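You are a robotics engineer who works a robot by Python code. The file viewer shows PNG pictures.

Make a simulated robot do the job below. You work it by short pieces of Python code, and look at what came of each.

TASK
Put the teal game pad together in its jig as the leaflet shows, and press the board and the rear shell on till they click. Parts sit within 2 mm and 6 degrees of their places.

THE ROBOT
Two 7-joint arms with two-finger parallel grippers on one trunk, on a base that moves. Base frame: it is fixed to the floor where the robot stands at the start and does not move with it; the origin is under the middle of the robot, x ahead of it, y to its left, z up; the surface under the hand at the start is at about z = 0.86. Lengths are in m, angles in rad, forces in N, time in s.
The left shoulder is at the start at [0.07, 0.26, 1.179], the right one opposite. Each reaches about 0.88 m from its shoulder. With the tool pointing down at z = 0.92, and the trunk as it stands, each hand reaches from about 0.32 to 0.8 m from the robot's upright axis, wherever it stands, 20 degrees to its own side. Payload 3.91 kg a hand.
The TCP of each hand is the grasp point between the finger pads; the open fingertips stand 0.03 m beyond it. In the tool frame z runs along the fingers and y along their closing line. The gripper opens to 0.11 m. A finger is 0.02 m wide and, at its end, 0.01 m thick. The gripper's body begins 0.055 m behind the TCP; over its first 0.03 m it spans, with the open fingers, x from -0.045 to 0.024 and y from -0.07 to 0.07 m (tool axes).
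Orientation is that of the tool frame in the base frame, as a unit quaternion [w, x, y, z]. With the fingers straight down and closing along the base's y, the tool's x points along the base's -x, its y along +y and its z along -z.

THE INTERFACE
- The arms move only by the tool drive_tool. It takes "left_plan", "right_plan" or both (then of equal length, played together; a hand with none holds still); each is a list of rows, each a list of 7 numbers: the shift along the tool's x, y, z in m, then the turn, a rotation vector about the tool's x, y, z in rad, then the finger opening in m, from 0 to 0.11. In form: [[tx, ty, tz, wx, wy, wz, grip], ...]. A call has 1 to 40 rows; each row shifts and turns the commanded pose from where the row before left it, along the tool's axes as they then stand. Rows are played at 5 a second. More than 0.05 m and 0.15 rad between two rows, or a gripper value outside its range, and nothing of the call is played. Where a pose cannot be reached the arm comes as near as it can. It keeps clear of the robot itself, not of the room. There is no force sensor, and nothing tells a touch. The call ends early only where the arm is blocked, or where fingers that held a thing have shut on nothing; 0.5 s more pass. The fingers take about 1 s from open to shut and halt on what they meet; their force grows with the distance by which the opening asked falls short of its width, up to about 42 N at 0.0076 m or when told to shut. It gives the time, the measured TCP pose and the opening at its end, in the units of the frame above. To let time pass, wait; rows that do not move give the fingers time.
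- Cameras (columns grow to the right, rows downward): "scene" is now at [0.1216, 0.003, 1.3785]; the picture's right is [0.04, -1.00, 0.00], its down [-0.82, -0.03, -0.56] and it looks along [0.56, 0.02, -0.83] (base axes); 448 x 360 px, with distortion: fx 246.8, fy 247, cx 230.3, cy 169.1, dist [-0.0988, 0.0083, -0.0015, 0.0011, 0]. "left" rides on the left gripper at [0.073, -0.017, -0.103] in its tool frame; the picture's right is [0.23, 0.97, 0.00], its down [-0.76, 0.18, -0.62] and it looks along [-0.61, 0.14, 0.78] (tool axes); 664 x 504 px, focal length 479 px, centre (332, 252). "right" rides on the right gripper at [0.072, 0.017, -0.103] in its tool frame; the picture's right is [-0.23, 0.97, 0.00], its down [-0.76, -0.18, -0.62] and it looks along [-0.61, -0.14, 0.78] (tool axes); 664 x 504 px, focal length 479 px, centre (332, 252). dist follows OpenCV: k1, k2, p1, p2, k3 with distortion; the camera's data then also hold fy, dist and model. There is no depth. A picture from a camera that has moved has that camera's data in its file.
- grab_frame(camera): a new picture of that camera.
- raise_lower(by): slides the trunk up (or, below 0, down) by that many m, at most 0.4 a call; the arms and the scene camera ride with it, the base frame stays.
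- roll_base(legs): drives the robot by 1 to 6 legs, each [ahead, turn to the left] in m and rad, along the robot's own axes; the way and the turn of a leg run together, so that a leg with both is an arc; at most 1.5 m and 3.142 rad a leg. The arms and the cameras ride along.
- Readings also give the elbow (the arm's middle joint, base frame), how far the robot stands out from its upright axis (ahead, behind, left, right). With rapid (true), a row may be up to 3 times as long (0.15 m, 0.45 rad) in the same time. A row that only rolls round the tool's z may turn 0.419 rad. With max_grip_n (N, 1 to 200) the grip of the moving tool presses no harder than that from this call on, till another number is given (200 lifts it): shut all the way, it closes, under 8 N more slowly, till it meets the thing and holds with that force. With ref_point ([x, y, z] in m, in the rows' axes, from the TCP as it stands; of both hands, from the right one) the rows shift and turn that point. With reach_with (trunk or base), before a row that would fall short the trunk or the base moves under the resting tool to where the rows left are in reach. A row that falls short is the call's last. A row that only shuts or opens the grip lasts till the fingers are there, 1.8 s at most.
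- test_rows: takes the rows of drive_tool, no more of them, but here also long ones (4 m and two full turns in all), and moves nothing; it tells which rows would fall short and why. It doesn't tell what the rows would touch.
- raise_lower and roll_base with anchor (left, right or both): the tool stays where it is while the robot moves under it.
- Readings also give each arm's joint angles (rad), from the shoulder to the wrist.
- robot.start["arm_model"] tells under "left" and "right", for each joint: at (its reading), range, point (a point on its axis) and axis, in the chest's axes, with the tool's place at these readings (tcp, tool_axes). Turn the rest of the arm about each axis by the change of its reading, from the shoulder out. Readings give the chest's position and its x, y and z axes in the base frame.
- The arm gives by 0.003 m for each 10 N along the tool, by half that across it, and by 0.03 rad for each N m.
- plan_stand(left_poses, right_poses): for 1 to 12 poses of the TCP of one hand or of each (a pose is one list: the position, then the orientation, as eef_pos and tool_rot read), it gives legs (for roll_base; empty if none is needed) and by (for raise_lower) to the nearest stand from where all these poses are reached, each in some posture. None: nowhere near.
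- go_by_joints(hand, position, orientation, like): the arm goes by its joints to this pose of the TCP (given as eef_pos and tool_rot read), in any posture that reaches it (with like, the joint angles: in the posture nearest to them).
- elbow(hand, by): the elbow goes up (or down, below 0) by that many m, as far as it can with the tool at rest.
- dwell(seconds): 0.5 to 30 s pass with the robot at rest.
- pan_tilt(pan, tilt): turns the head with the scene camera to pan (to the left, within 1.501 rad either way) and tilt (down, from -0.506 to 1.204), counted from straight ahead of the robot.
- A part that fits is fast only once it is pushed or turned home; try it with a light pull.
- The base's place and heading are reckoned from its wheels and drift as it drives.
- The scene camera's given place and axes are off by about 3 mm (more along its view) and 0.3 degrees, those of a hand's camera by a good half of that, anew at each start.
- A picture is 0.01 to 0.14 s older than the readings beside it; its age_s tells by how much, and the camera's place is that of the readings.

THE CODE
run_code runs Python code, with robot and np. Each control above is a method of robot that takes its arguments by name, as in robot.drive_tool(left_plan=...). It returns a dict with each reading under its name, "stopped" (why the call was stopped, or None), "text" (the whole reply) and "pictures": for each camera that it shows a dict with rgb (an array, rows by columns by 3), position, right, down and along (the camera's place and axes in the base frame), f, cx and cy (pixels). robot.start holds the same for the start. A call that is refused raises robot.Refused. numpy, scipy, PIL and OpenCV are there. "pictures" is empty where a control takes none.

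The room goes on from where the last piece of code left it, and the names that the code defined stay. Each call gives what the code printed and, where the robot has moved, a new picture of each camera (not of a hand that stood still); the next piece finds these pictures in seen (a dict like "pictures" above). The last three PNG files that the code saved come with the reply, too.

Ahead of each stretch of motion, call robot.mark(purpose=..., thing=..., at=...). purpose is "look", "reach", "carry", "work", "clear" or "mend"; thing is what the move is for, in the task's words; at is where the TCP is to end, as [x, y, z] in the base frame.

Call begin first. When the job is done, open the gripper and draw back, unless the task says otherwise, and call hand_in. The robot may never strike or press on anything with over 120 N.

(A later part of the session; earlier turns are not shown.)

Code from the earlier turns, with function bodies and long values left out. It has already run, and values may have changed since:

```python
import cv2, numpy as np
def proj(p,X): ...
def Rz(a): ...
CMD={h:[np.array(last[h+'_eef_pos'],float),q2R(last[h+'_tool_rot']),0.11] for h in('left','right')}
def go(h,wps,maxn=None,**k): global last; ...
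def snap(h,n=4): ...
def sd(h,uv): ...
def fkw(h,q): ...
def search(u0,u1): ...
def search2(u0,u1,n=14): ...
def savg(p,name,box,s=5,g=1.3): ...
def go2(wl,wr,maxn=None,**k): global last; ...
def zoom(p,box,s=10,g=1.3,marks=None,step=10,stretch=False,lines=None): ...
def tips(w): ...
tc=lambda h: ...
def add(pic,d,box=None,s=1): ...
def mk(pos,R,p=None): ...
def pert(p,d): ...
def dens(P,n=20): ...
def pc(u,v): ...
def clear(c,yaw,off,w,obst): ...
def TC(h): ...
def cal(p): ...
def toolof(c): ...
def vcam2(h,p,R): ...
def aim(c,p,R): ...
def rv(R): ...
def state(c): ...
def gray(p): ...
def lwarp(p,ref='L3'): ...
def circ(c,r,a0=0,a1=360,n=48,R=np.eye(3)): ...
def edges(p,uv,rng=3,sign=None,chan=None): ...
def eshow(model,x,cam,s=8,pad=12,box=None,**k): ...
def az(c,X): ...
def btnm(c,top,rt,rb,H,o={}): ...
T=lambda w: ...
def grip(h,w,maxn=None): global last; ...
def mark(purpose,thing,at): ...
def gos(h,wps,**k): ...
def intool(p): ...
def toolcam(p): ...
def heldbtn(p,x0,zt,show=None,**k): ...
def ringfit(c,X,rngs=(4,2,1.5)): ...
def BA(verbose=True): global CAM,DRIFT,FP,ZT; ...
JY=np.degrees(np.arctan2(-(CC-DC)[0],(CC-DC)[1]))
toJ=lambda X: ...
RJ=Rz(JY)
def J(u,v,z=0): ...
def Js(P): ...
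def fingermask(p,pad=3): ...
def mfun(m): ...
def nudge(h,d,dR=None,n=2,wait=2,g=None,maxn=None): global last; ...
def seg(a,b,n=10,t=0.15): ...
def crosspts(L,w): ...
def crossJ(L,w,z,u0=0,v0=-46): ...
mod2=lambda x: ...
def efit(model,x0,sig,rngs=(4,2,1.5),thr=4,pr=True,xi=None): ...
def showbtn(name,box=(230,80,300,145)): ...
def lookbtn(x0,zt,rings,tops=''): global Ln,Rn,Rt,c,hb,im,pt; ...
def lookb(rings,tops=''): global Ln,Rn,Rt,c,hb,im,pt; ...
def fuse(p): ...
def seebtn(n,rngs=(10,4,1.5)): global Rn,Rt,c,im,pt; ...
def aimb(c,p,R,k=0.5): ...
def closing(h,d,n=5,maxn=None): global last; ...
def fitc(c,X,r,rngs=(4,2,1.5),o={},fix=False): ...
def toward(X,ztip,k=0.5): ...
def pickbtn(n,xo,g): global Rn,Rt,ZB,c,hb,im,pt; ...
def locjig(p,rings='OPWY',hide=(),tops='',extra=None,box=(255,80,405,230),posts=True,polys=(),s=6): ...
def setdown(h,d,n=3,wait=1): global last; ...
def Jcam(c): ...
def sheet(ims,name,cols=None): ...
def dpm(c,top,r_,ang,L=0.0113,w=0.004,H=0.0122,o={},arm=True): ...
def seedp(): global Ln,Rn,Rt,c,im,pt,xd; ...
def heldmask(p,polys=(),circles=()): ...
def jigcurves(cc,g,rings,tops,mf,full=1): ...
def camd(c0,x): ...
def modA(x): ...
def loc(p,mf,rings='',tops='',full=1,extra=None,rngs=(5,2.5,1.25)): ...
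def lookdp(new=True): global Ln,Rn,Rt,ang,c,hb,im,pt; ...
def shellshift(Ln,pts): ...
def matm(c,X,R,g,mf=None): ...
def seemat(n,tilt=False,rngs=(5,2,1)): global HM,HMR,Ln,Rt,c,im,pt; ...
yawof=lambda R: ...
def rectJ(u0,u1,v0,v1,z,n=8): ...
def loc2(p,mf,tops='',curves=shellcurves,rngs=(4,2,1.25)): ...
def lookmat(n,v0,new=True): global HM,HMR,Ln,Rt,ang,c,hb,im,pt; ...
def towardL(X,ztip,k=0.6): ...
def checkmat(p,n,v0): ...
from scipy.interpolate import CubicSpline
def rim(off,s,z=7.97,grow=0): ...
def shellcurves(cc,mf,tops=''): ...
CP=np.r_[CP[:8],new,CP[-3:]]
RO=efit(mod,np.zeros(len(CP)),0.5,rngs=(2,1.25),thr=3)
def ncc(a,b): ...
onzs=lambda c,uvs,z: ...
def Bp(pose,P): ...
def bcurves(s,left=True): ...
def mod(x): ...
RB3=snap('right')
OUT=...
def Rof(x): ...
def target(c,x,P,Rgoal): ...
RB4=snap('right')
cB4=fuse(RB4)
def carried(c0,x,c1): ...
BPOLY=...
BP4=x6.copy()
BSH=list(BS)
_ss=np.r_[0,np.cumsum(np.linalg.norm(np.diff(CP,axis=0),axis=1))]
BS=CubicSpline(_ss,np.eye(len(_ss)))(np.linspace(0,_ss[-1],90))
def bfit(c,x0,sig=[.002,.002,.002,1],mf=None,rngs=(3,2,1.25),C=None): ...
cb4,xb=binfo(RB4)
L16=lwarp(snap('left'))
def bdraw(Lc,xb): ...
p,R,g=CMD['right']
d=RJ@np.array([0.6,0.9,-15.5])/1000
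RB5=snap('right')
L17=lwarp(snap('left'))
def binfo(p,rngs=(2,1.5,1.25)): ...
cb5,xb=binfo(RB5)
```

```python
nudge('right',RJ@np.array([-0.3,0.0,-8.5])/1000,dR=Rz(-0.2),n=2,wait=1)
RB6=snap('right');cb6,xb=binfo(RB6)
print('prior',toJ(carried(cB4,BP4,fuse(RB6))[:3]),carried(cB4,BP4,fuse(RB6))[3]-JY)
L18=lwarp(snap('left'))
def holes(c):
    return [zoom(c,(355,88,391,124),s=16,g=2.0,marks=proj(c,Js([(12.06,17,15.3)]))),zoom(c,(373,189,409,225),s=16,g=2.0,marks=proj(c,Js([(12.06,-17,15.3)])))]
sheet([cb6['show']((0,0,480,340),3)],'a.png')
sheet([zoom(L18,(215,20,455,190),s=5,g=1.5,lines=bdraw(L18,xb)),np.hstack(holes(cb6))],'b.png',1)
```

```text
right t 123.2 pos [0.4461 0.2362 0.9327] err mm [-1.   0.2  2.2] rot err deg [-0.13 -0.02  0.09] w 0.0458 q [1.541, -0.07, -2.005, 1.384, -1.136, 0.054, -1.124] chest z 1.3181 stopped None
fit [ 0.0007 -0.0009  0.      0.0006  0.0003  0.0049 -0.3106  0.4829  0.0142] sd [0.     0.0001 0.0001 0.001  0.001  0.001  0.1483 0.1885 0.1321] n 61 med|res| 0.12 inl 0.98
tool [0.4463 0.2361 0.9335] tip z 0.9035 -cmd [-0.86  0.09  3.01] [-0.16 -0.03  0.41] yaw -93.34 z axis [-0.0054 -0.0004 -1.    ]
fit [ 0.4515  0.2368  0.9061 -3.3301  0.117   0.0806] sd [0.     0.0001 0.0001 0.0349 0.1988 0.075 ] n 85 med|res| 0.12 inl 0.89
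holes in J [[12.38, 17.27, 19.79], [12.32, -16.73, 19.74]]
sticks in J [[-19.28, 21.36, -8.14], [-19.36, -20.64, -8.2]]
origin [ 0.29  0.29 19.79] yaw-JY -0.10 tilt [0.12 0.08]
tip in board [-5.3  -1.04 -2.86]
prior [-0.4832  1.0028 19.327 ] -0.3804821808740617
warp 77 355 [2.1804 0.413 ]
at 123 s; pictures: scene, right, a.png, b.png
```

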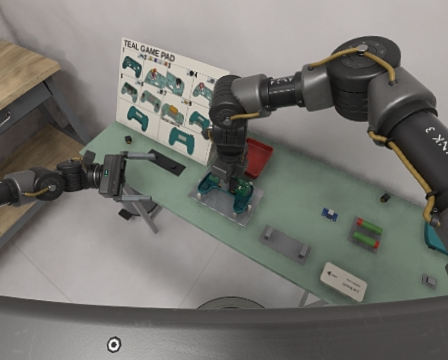

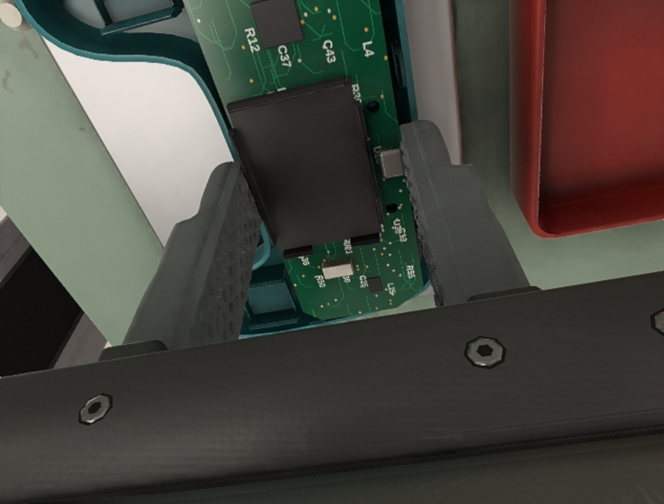

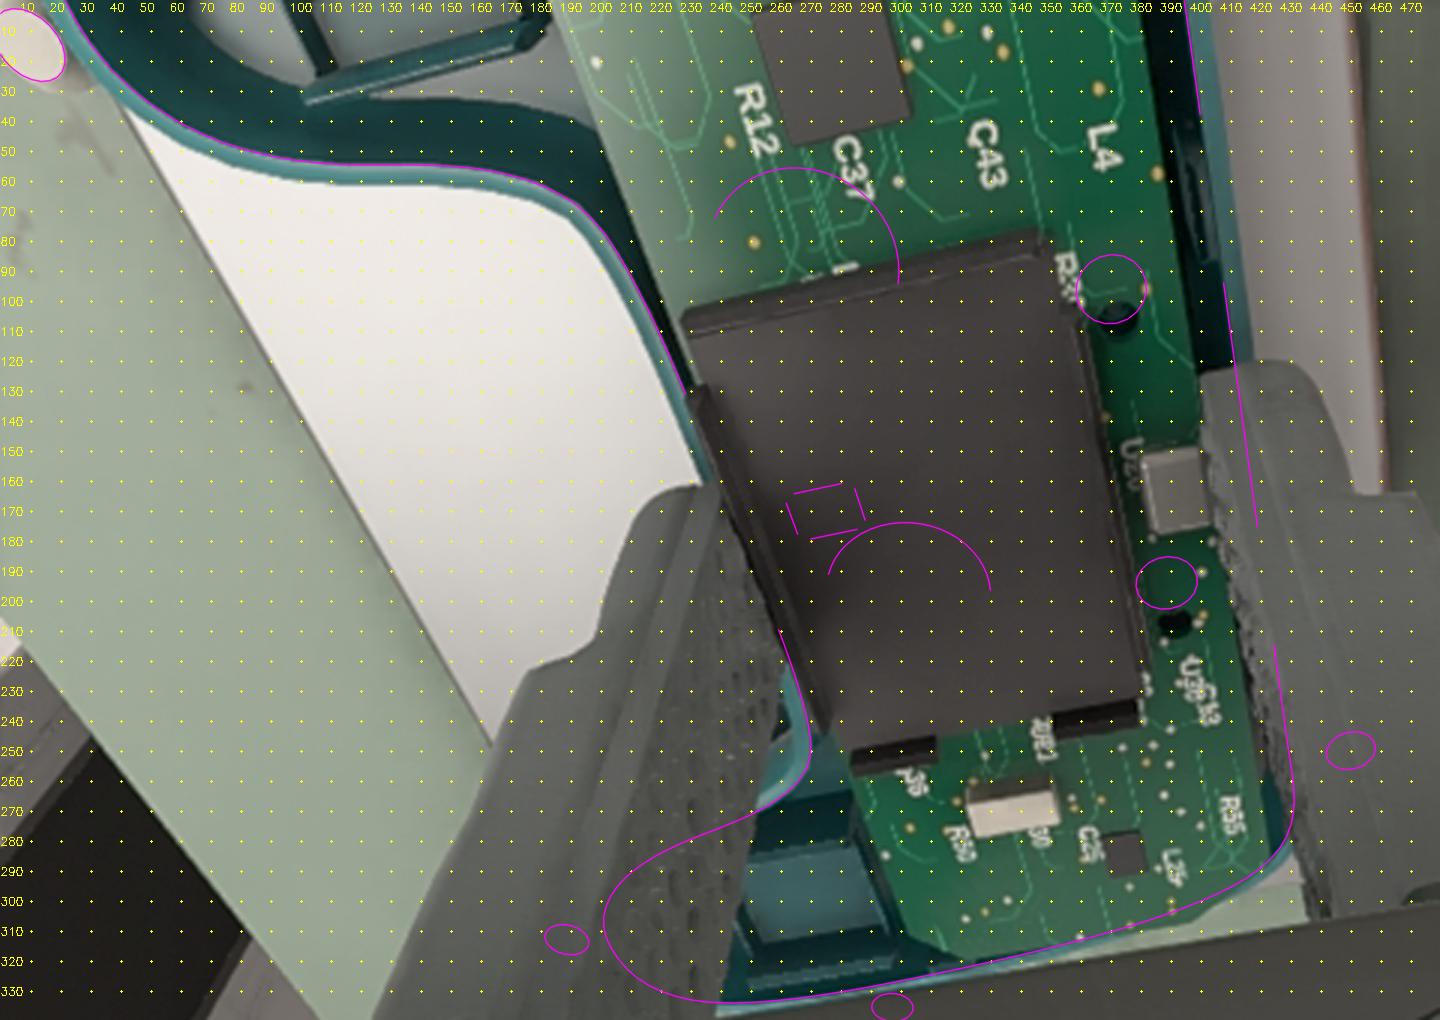

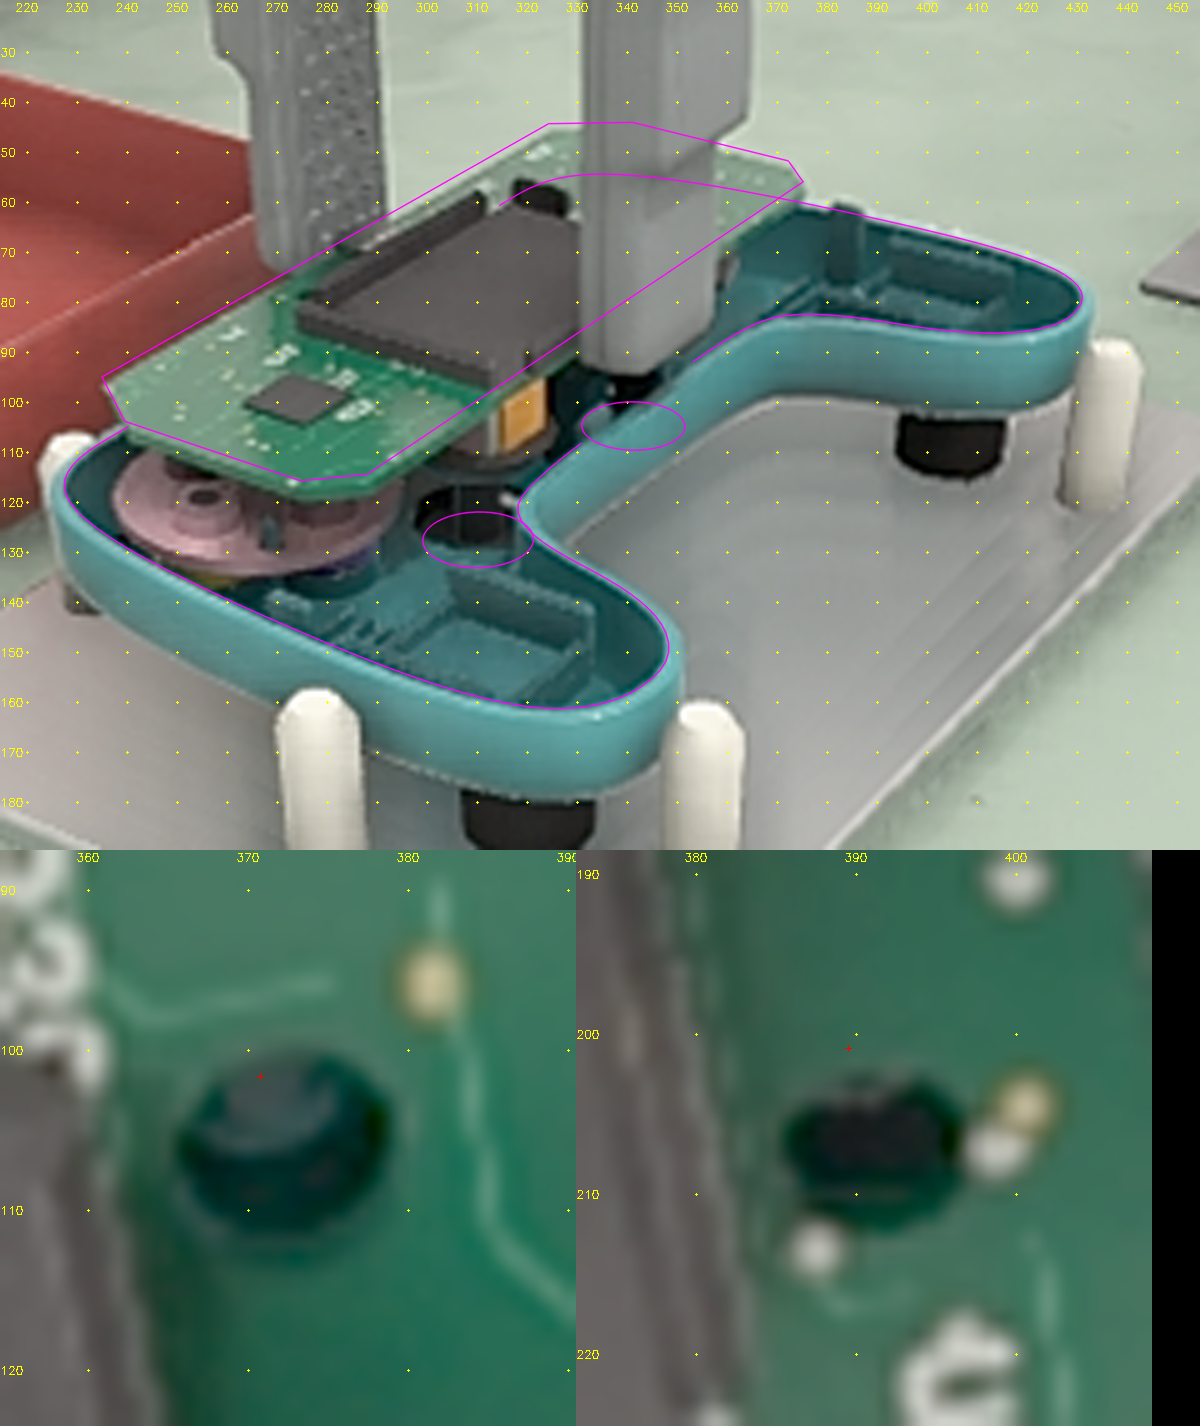

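```python
nudge('right',RJ@np.array([-0.15,-0.1,-6.0])/1000,n=3,wait=1)
RB7=snap('right');cb7,xb=binfo(RB7)
print('prior',toJ(carried(cB4,BP4,fuse(RB7))[:3]),carried(cB4,BP4,fuse(RB7))[3]-JY)
L19=lwarp(snap('left'))
sheet([cb7['show']((0,0,480,340),3)],'a.png')
sheet([zoom(L19,(215,20,455,190),s=5,g=1.5,lines=bdraw(L19,xb)),np.hstack(holes(cb7))],'b.png',1)
```

```text
right t 124.1 pos [0.4458 0.2353 0.9269] err mm [-1.2 -0.6  2.4] rot err deg [-0.13 -0.02  0.18] w 0.0458 q [1.531, -0.072, -2.012, 1.372, -1.129, 0.049, -1.131] chest z 1.3182 stopped None
fit [-0.0002  0.0003 -0.0001  0.0007  0.0006  0.0043 -0.2473  0.4968 -0.0232] sd [0.     0.0001 0.0001 0.0008 0.0009 0.0009 0.1474 0.1877 0.1324] n 63 med|res| 0.10 inl 1.00
tool [0.4463 0.2358 0.928 ] tip z 0.8980 -cmd [-0.68 -0.11  3.49] [-0.1   0.02  0.47] yaw -93.27 z axis [-0.0063  0.0007 -1.    ]
fit [ 0.4515  0.2368  0.9008 -3.2396 -0.0804 -0.0645] sd [0.     0.0001 0.0001 0.0354 0.177  0.071 ] n 80 med|res| 0.10 inl 0.91
holes in J [[12.35, 17.33, 14.43], [12.35, -16.67, 14.47]]
sticks in J [[-19.22, 21.31, -13.62], [-19.22, -20.69, -13.57]]
origin [ 0.29  0.33 14.43] yaw-JY -0.01 tilt [-0.08 -0.06]
tip in board [-5.31 -1.33 -3.01]
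prior [ 0.5198 -0.4238 13.9679] -0.2805894807984002
warp 72 355 [2.0199 0.8377]
at 124 s; pictures: scene, right, a.png, b.png
```

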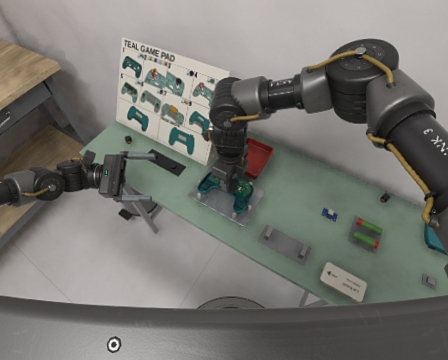

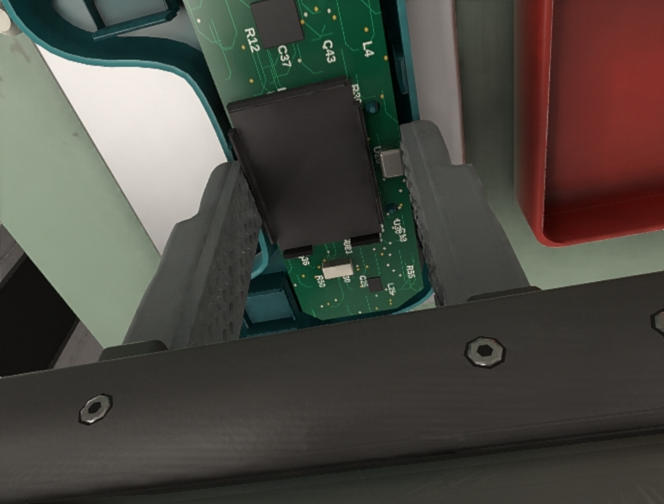

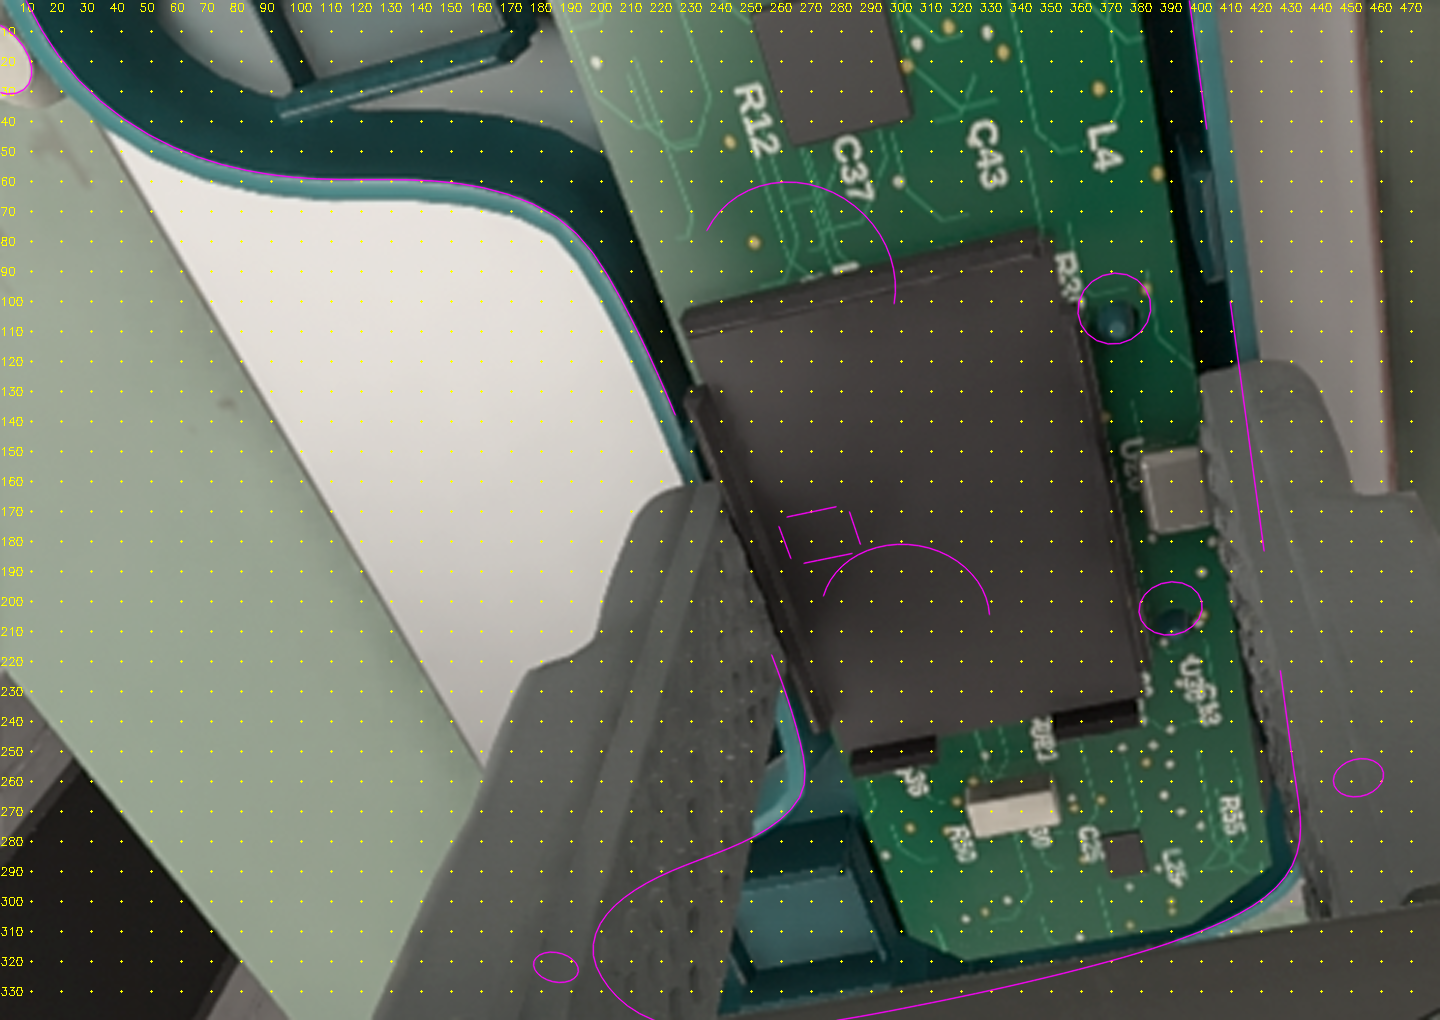

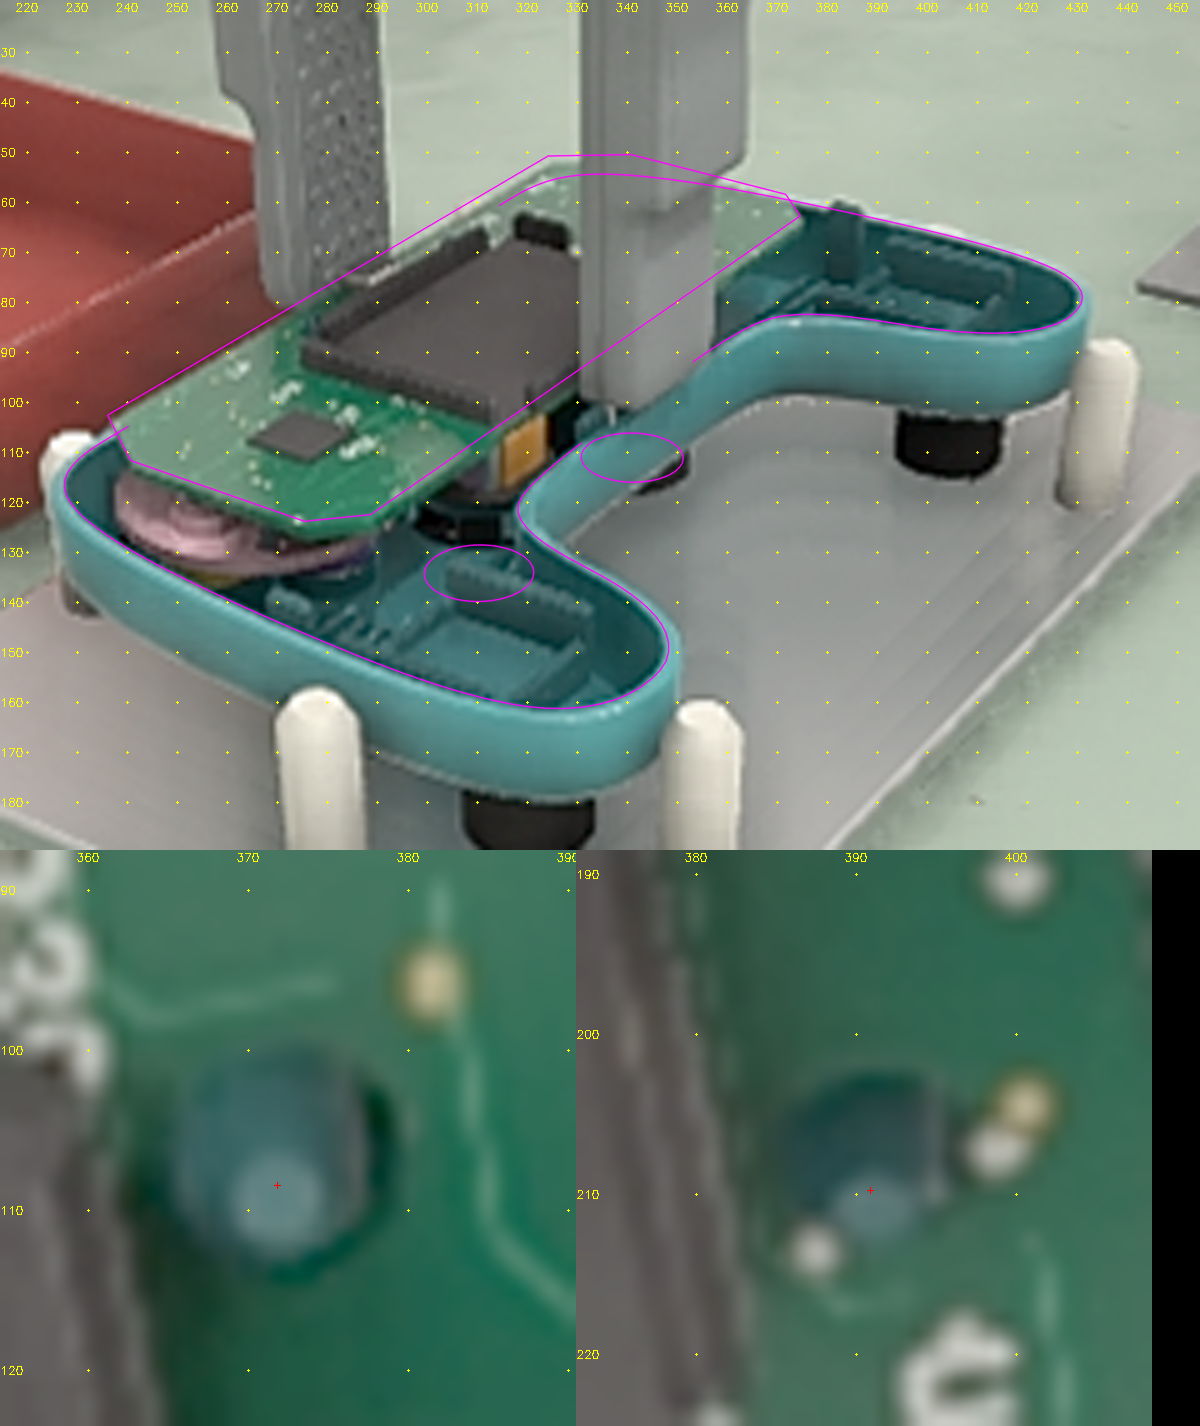

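```python
mark('work','board',[0.4463,0.2358,0.9265])
nudge('right',(0,0,-0.007),n=4,wait=1)
RB8=snap('right');cb8,xb=binfo(RB8)
L20=lwarp(snap('left'))
sheet([zoom(L19,(215,40,455,170),s=7,g=1.5),zoom(L20,(215,40,455,170),s=7,g=1.5)],'a.png',1)
sheet([np.hstack(holes(cb7)),np.hstack(holes(cb8))],'b.png',1)
```

```text
right t 125.2 pos [0.4459 0.2353 0.9265] err mm [-1.1 -0.6  9. ] rot err deg [0.04 0.3  0.09] w 0.0458 q [1.527, -0.068, -2.011, 1.367, -1.124, 0.054, -1.141] chest z 1.3203 stopped None
fit [ 0.0001  0.0001  0.0001  0.0014  0.001   0.0064 -0.2754  0.5197 -0.0246] sd [0.     0.0001 0.0001 0.0009 0.001  0.001  0.1475 0.1875 0.1323] n 64 med|res| 0.10 inl 1.00
tool [0.4463 0.2357 0.9275] tip z 0.8975 -cmd [-0.63 -0.15 10.04] [0.16 0.4  0.55] yaw -93.20 z axis [-0.013   0.0051 -0.9999]
fit [ 0.4514  0.2369  0.9003 -3.1922  0.3738  0.1796] sd [0.     0.0001 0.0001 0.0352 0.1813 0.0682] n 79 med|res| 0.11 inl 0.90
holes in J [[12.24, 17.38, 13.89], [12.26, -16.62, 13.78]]
sticks in J [[-19.56, 21.45, -13.9], [-19.53, -20.55, -14.03]]
origin [ 0.19  0.37 13.91] yaw-JY 0.04 tilt [0.37 0.18]
tip in board [-5.34 -1.29 -2.97]
warp 59 355 [0.944  0.9883]
at 125 s; pictures: scene, a.png, b.png
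```

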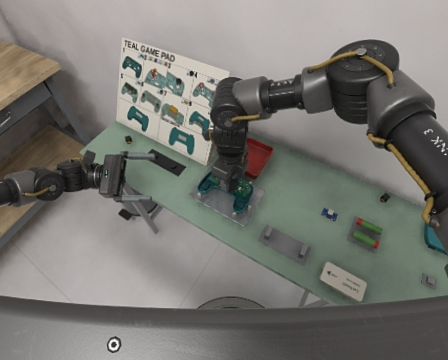

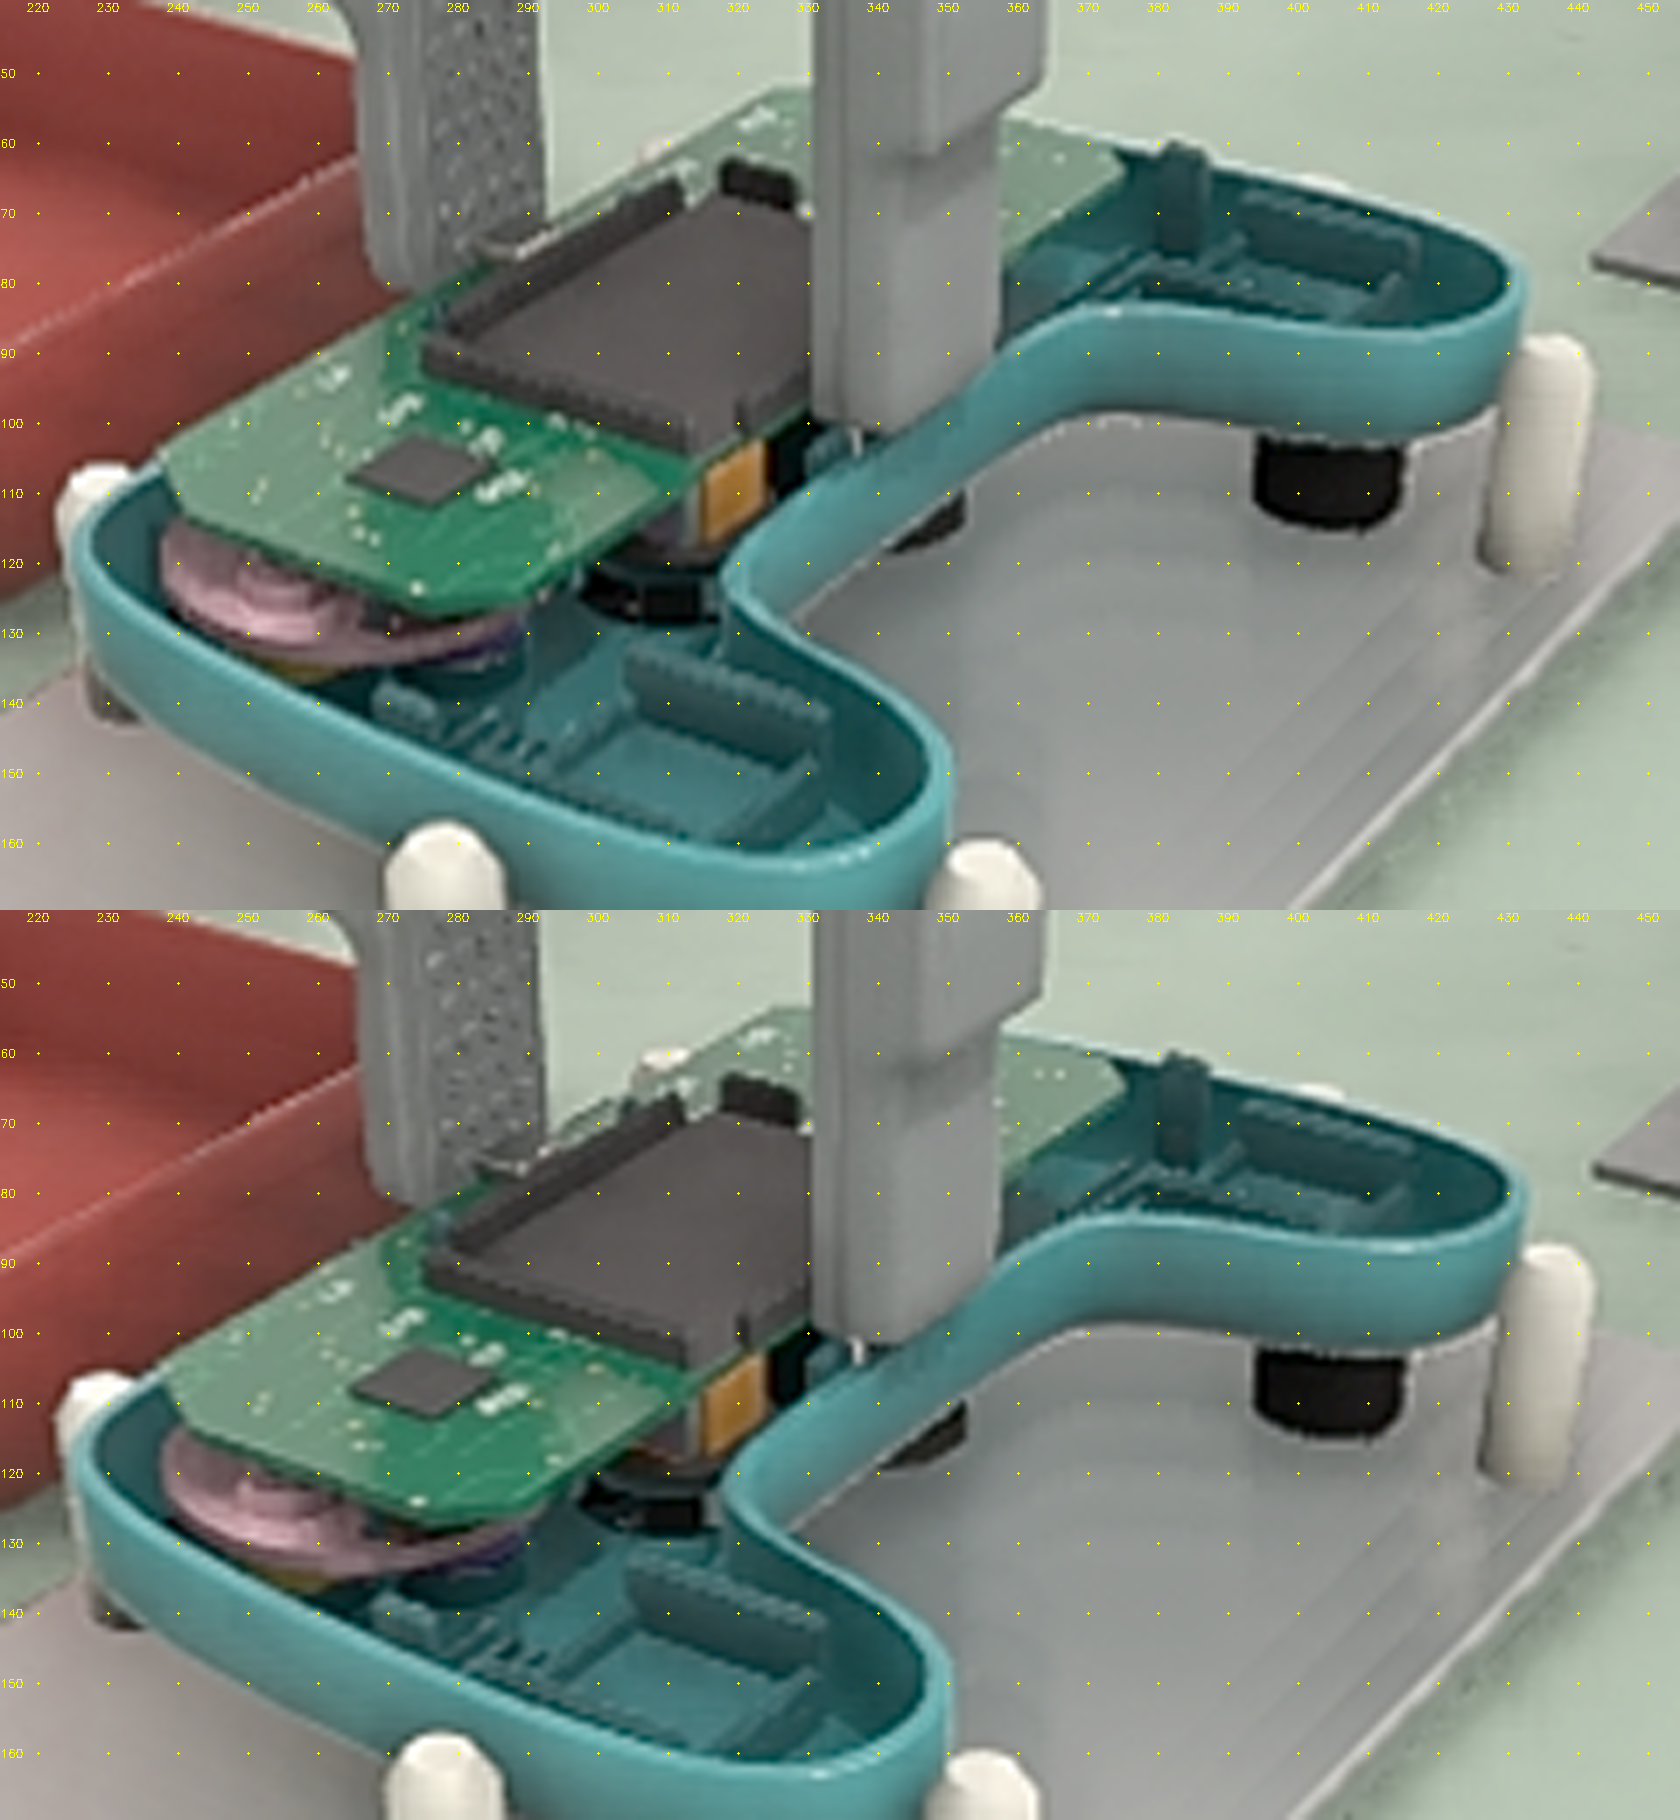

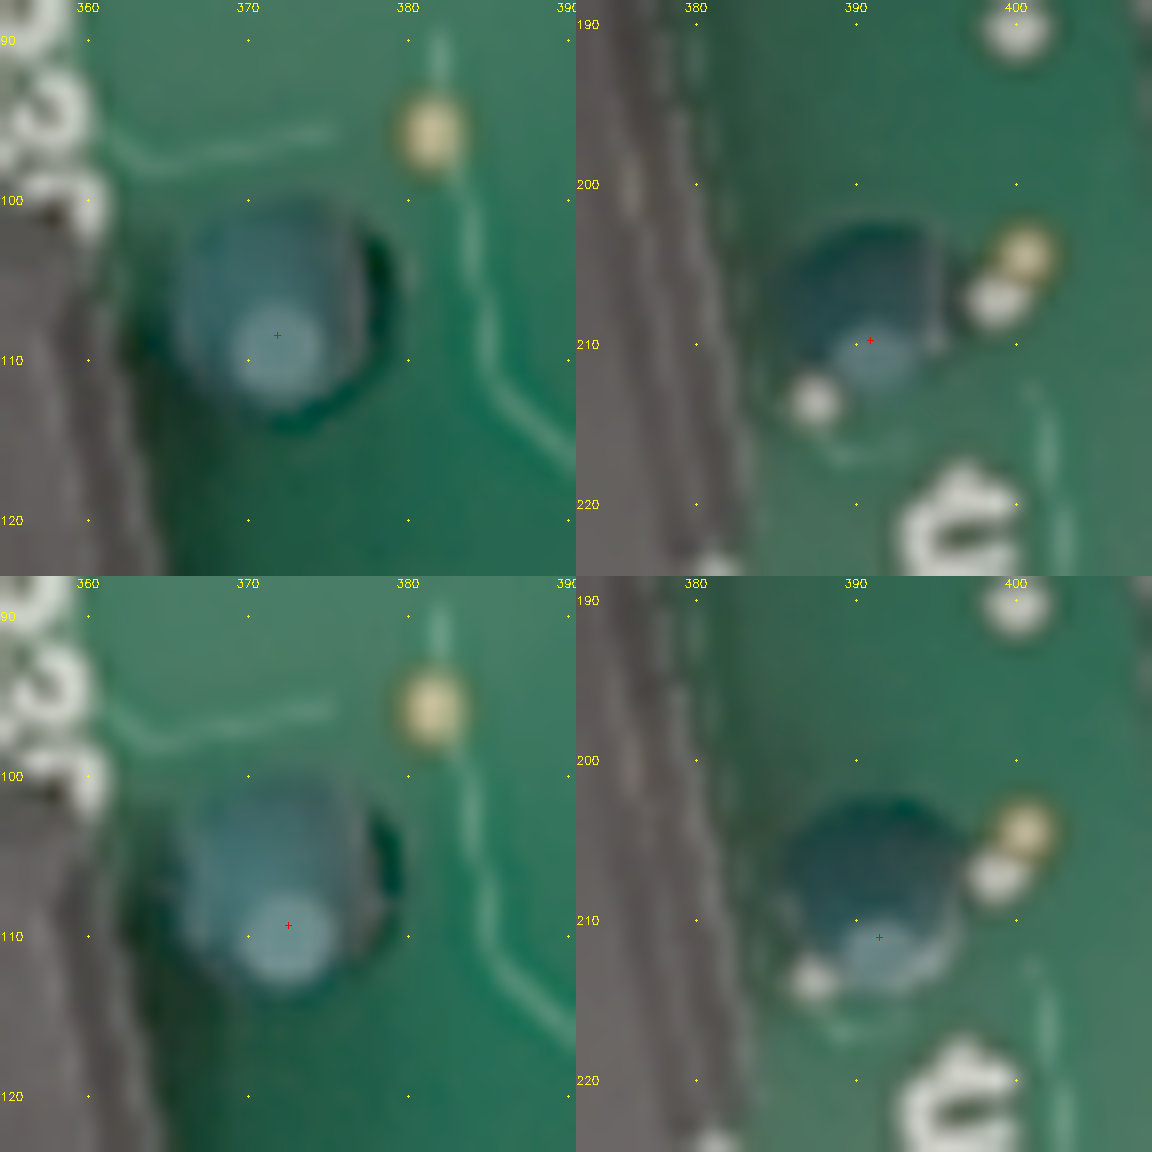

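```python
nudge('right',(0,0,-0.006),n=3,wait=1,maxn=200)
RB9=snap('right');cb9,xb=binfo(RB9)
L21=lwarp(snap('left'))
sheet([zoom(L20,(215,40,455,170),s=7,g=1.5),zoom(L21,(215,40,455,170),s=7,g=1.5)],'a.png',1)
sheet([np.hstack(holes(cb8)),np.hstack(holes(cb9))],'b.png',1)
def flow(a,b,pts,w=13):
    A=np.array(pts,np.float32).reshape(-1,1,2);B,st,er=cv2.calcOpticalFlowPyrLK(gray(a),gray(b),A,None,winSize=(w,w),maxLevel=1);return (B-A).reshape(-1,2).astype(float).round(2).tolist()
BPT=[(243,47),(366,29),(301,60),(382,96),(305,276),(376,308)];SPT=[(95,37),(167,14),(190,72),(265,268),(254,320),(428,293)]
for a,b in((RB3,RB7),(RB7,RB8),(RB8,RB9)): print('board',flow(a,b,BPT),'\nshell',flow(a,b,SPT))
```

```text
right t 126.1 pos [0.4466 0.2372 0.9264] err mm [-0.4  1.3 14.9] rot err deg [0.06 0.78 0.18] w 0.046 q [1.525, -0.072, -2.012, 1.351, -1.124, 0.066, -1.152] chest z 1.3193 stopped None
fit [ 0.0002  0.0005 -0.0003  0.0004  0.0001  0.0041 -0.0221 -0.049   0.2093] sd [0.0001 0.0001 0.0001 0.001  0.001  0.0017 0.1614 0.1987 0.1361] n 51 med|res| 0.31 inl 0.71
tool [0.4466 0.2377 0.9271] tip z 0.8971 -cmd [-0.35  1.84 15.56] [0.04 0.9  0.49] yaw -93.25 z axis [-0.0218  0.0031 -0.9998]
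fit [ 0.4514  0.2387  0.8997 -3.2607  0.9529  0.0939] sd [0.     0.0001 0.0001 0.0361 0.1868 0.0699] n 82 med|res| 0.13 inl 0.82
holes in J [[12.2, 19.2, 13.19], [12.18, -14.8, 13.13]]
sticks in J [[-19.87, 23.26, -14.27], [-19.89, -18.74, -14.34]]
origin [ 0.14  2.21 13.36] yaw-JY -0.03 tilt [0.95 0.09]
tip in board [-5.35 -1.2  -2.95]
warp 52 355 [-0.3815  1.9425]
board [[-0.08, 0.03], [-0.01, -0.01], [0.01, -0.02], [0.01, -0.12], [-32.07, 20.23], [6.26, 32.51]] 
shell [[0.0, 0.0], [-140.15, -45.06], [13.83, 62.01], [-52.45, 290.38], [171.1, -332.9], [1.18, 9.15]]
board [[-0.02, -0.12], [0.01, -0.05], [0.08, -0.13], [0.04, -0.02], [-0.05, -0.14], [0.05, 0.16]] 
shell [[0.74, -0.09], [1.3, -0.32], [0.26, -0.62], [0.47, 0.81], [0.32, 1.05], [0.31, 1.66]]
board [[0.06, -0.06], [0.04, -0.02], [0.03, -0.04], [0.01, -0.06], [-0.05, -0.01], [-0.08, -0.03]] 
shell [[0.29, -0.26], [0.19, 0.11], [0.32, 0.21], [0.08, -0.1], [0.18, -0.56], [-0.13, 0.96]]
at 126 s; pictures: scene, a.png, b.png
```

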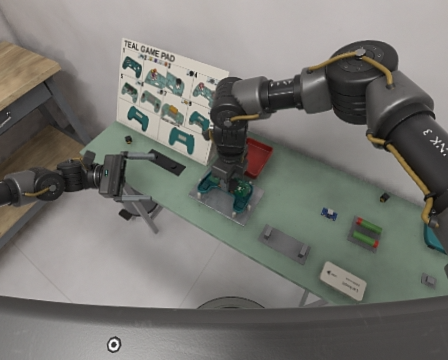

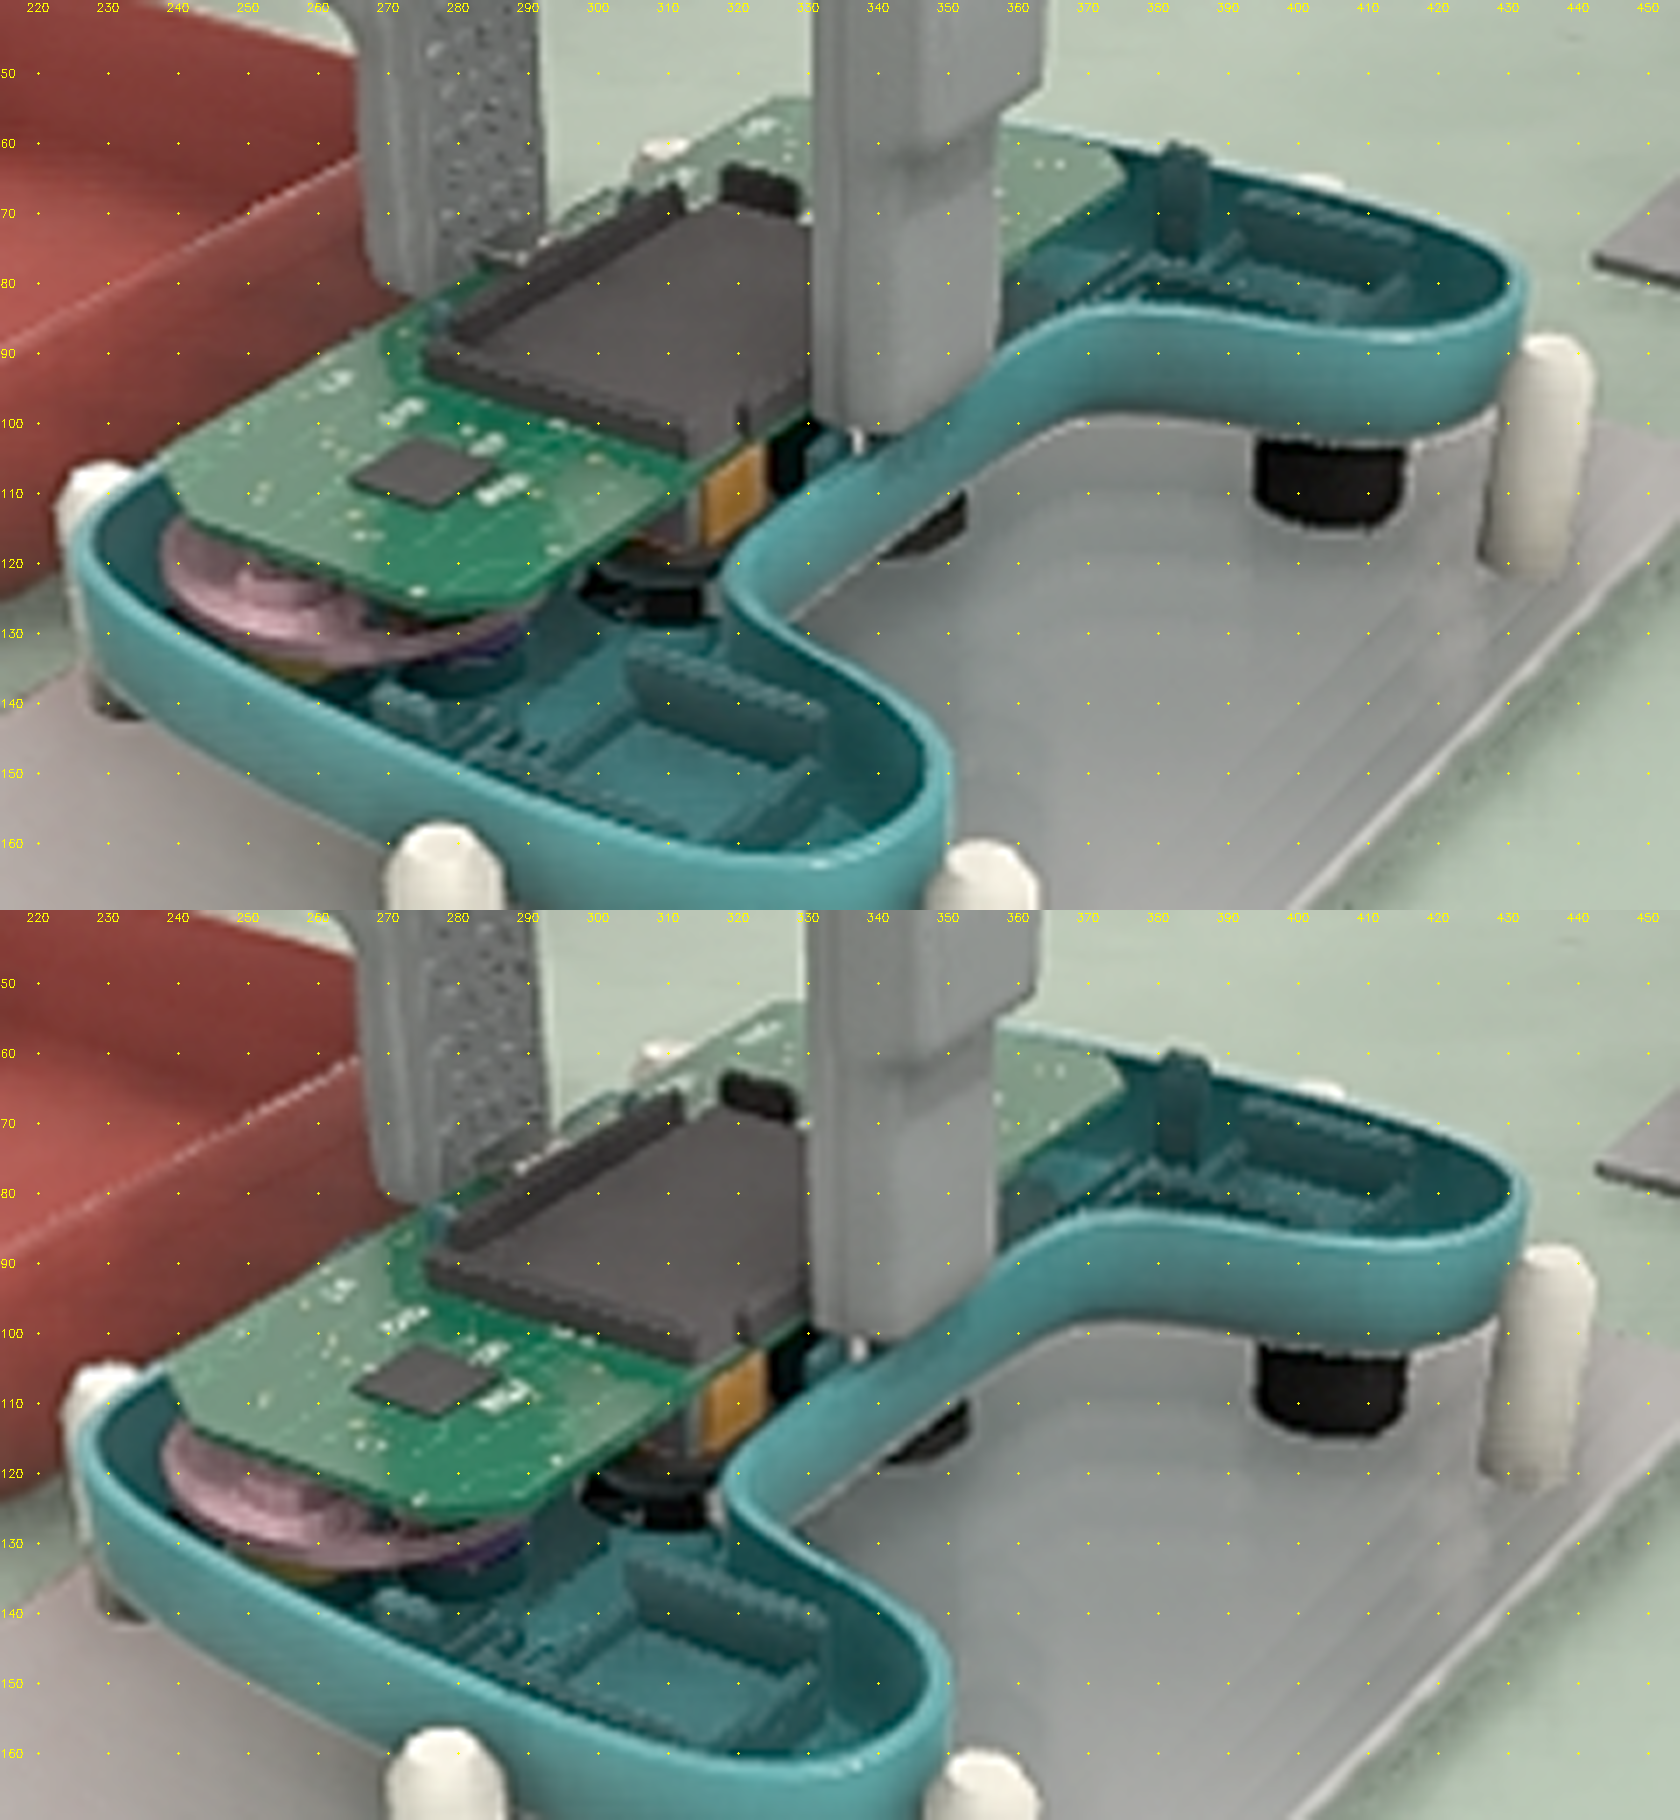

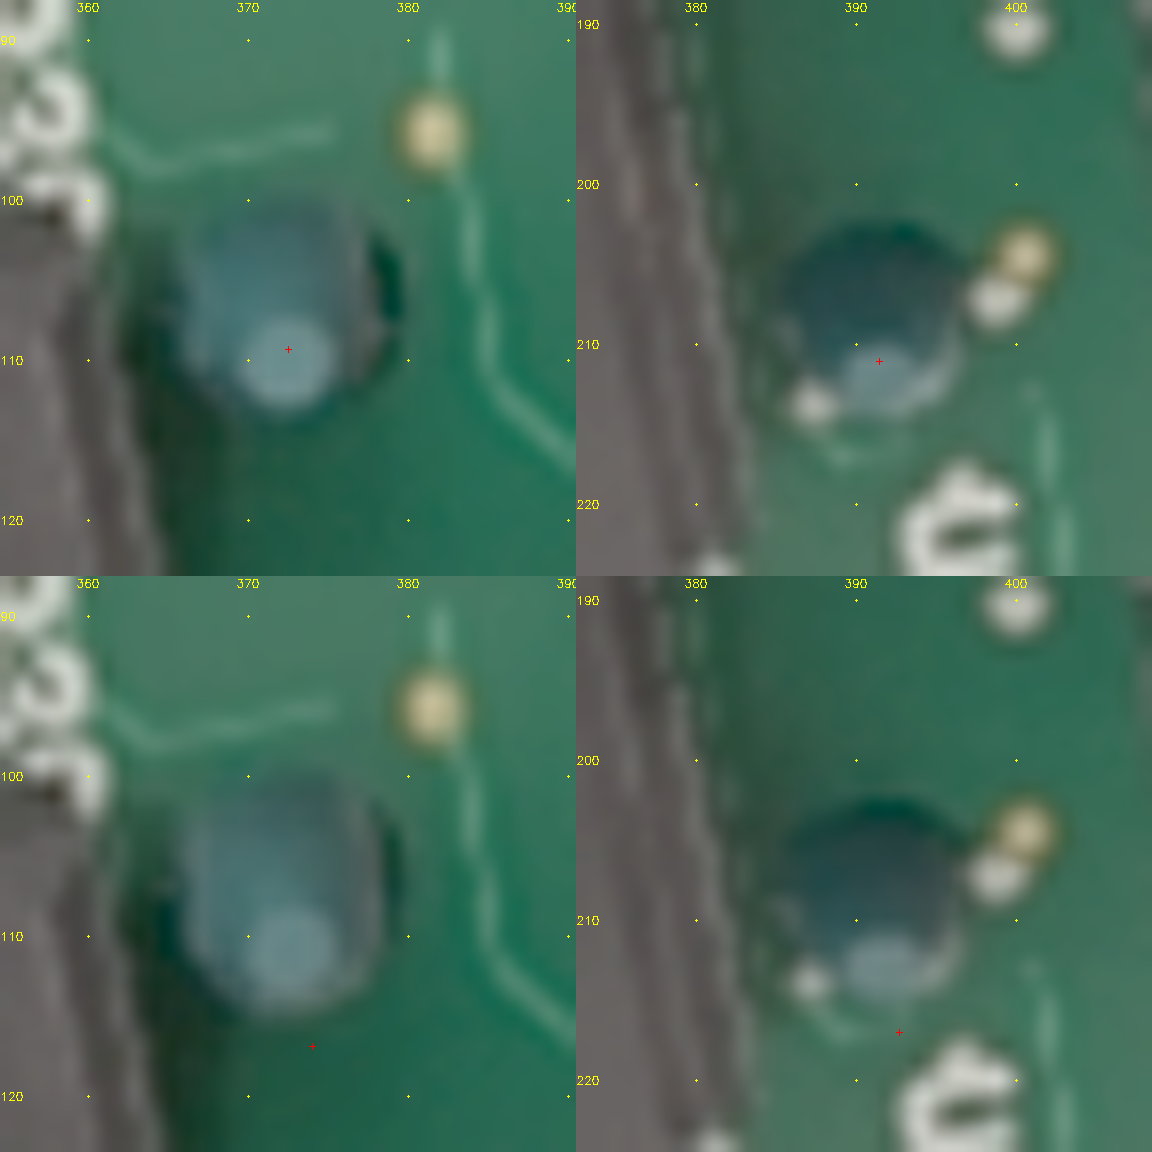

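```python
mark('work','board',[0.4463,0.2358,0.930])
nudge('right',(0,0,0.0175),n=5,wait=1)
RB10=snap('right');cb10,xb=binfo(RB10)
L22=lwarp(snap('left'))
sheet([zoom(L20,(215,40,455,180),s=7,g=1.5),zoom(L22,(215,40,455,180),s=7,g=1.5)],'a.png',1)
sheet([np.hstack(holes(cb9)),np.hstack(holes(cb10))],'b.png',1)
for a,b in((RB9,RB10),): print('board',flow(a,b,BPT),'\nshell',flow(a,b,SPT))
print(flow(L20,L22,[(275,108),(318,110),(345,150),(428,78),(230,118),(333,141),(278,160)]))
```

```text
right t 127.5 pos [0.4478 0.2355 0.9292] err mm [ 0.8 -0.4  0.2] rot err deg [0.04 0.14 0.18] w 0.046 q [1.536, -0.066, -2.007, 1.382, -1.133, 0.051, -1.131] chest z 1.3191 stopped None
fit [-0.0002  0.0006 -0.0023  0.0007  0.0005  0.0061 -0.5162  0.3161  0.2121] sd [0.     0.0001 0.0001 0.0008 0.0009 0.0009 0.1504 0.1926 0.1361] n 63 med|res| 0.11 inl 0.95
tool [0.4461 0.2359 0.9279] tip z 0.8979 -cmd [-0.83  0.03 -1.07] [-0.01  0.11  0.6 ] yaw -93.14 z axis [-0.0079  0.0022 -1.    ]
fit [ 0.4513  0.2369  0.9007 -3.158   0.0659  0.0676] sd [0.     0.0001 0.0001 0.0332 0.1735 0.0653] n 82 med|res| 0.10 inl 0.89
holes in J [[12.15, 17.45, 14.35], [12.2, -16.55, 14.31]]
sticks in J [[-19.5, 21.44, -13.61], [-19.44, -20.56, -13.66]]
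origin [ 0.11  0.43 14.34] yaw-JY 0.07 tilt [0.07 0.07]
tip in board [-5.34 -1.25 -2.98]
warp 69 355 [2.3616 0.2931]
board [[-0.03, 0.01], [-0.02, 0.0], [-0.01, 0.01], [-0.0, 0.05], [-0.01, -0.0], [0.01, 0.02]] 
shell [[0.08, 0.29], [0.13, -0.03], [0.41, 0.08], [0.01, -0.4], [-0.28, -0.13], [-0.26, -1.73]]
[[-1.01, -4.23], [-0.47, -4.2], [-0.36, -4.35], [0.26, -3.52], [-0.95, -4.44], [0.06, -4.0], [0.09, 0.02]]
at 127 s; pictures: scene, right, a.png, b.png
```

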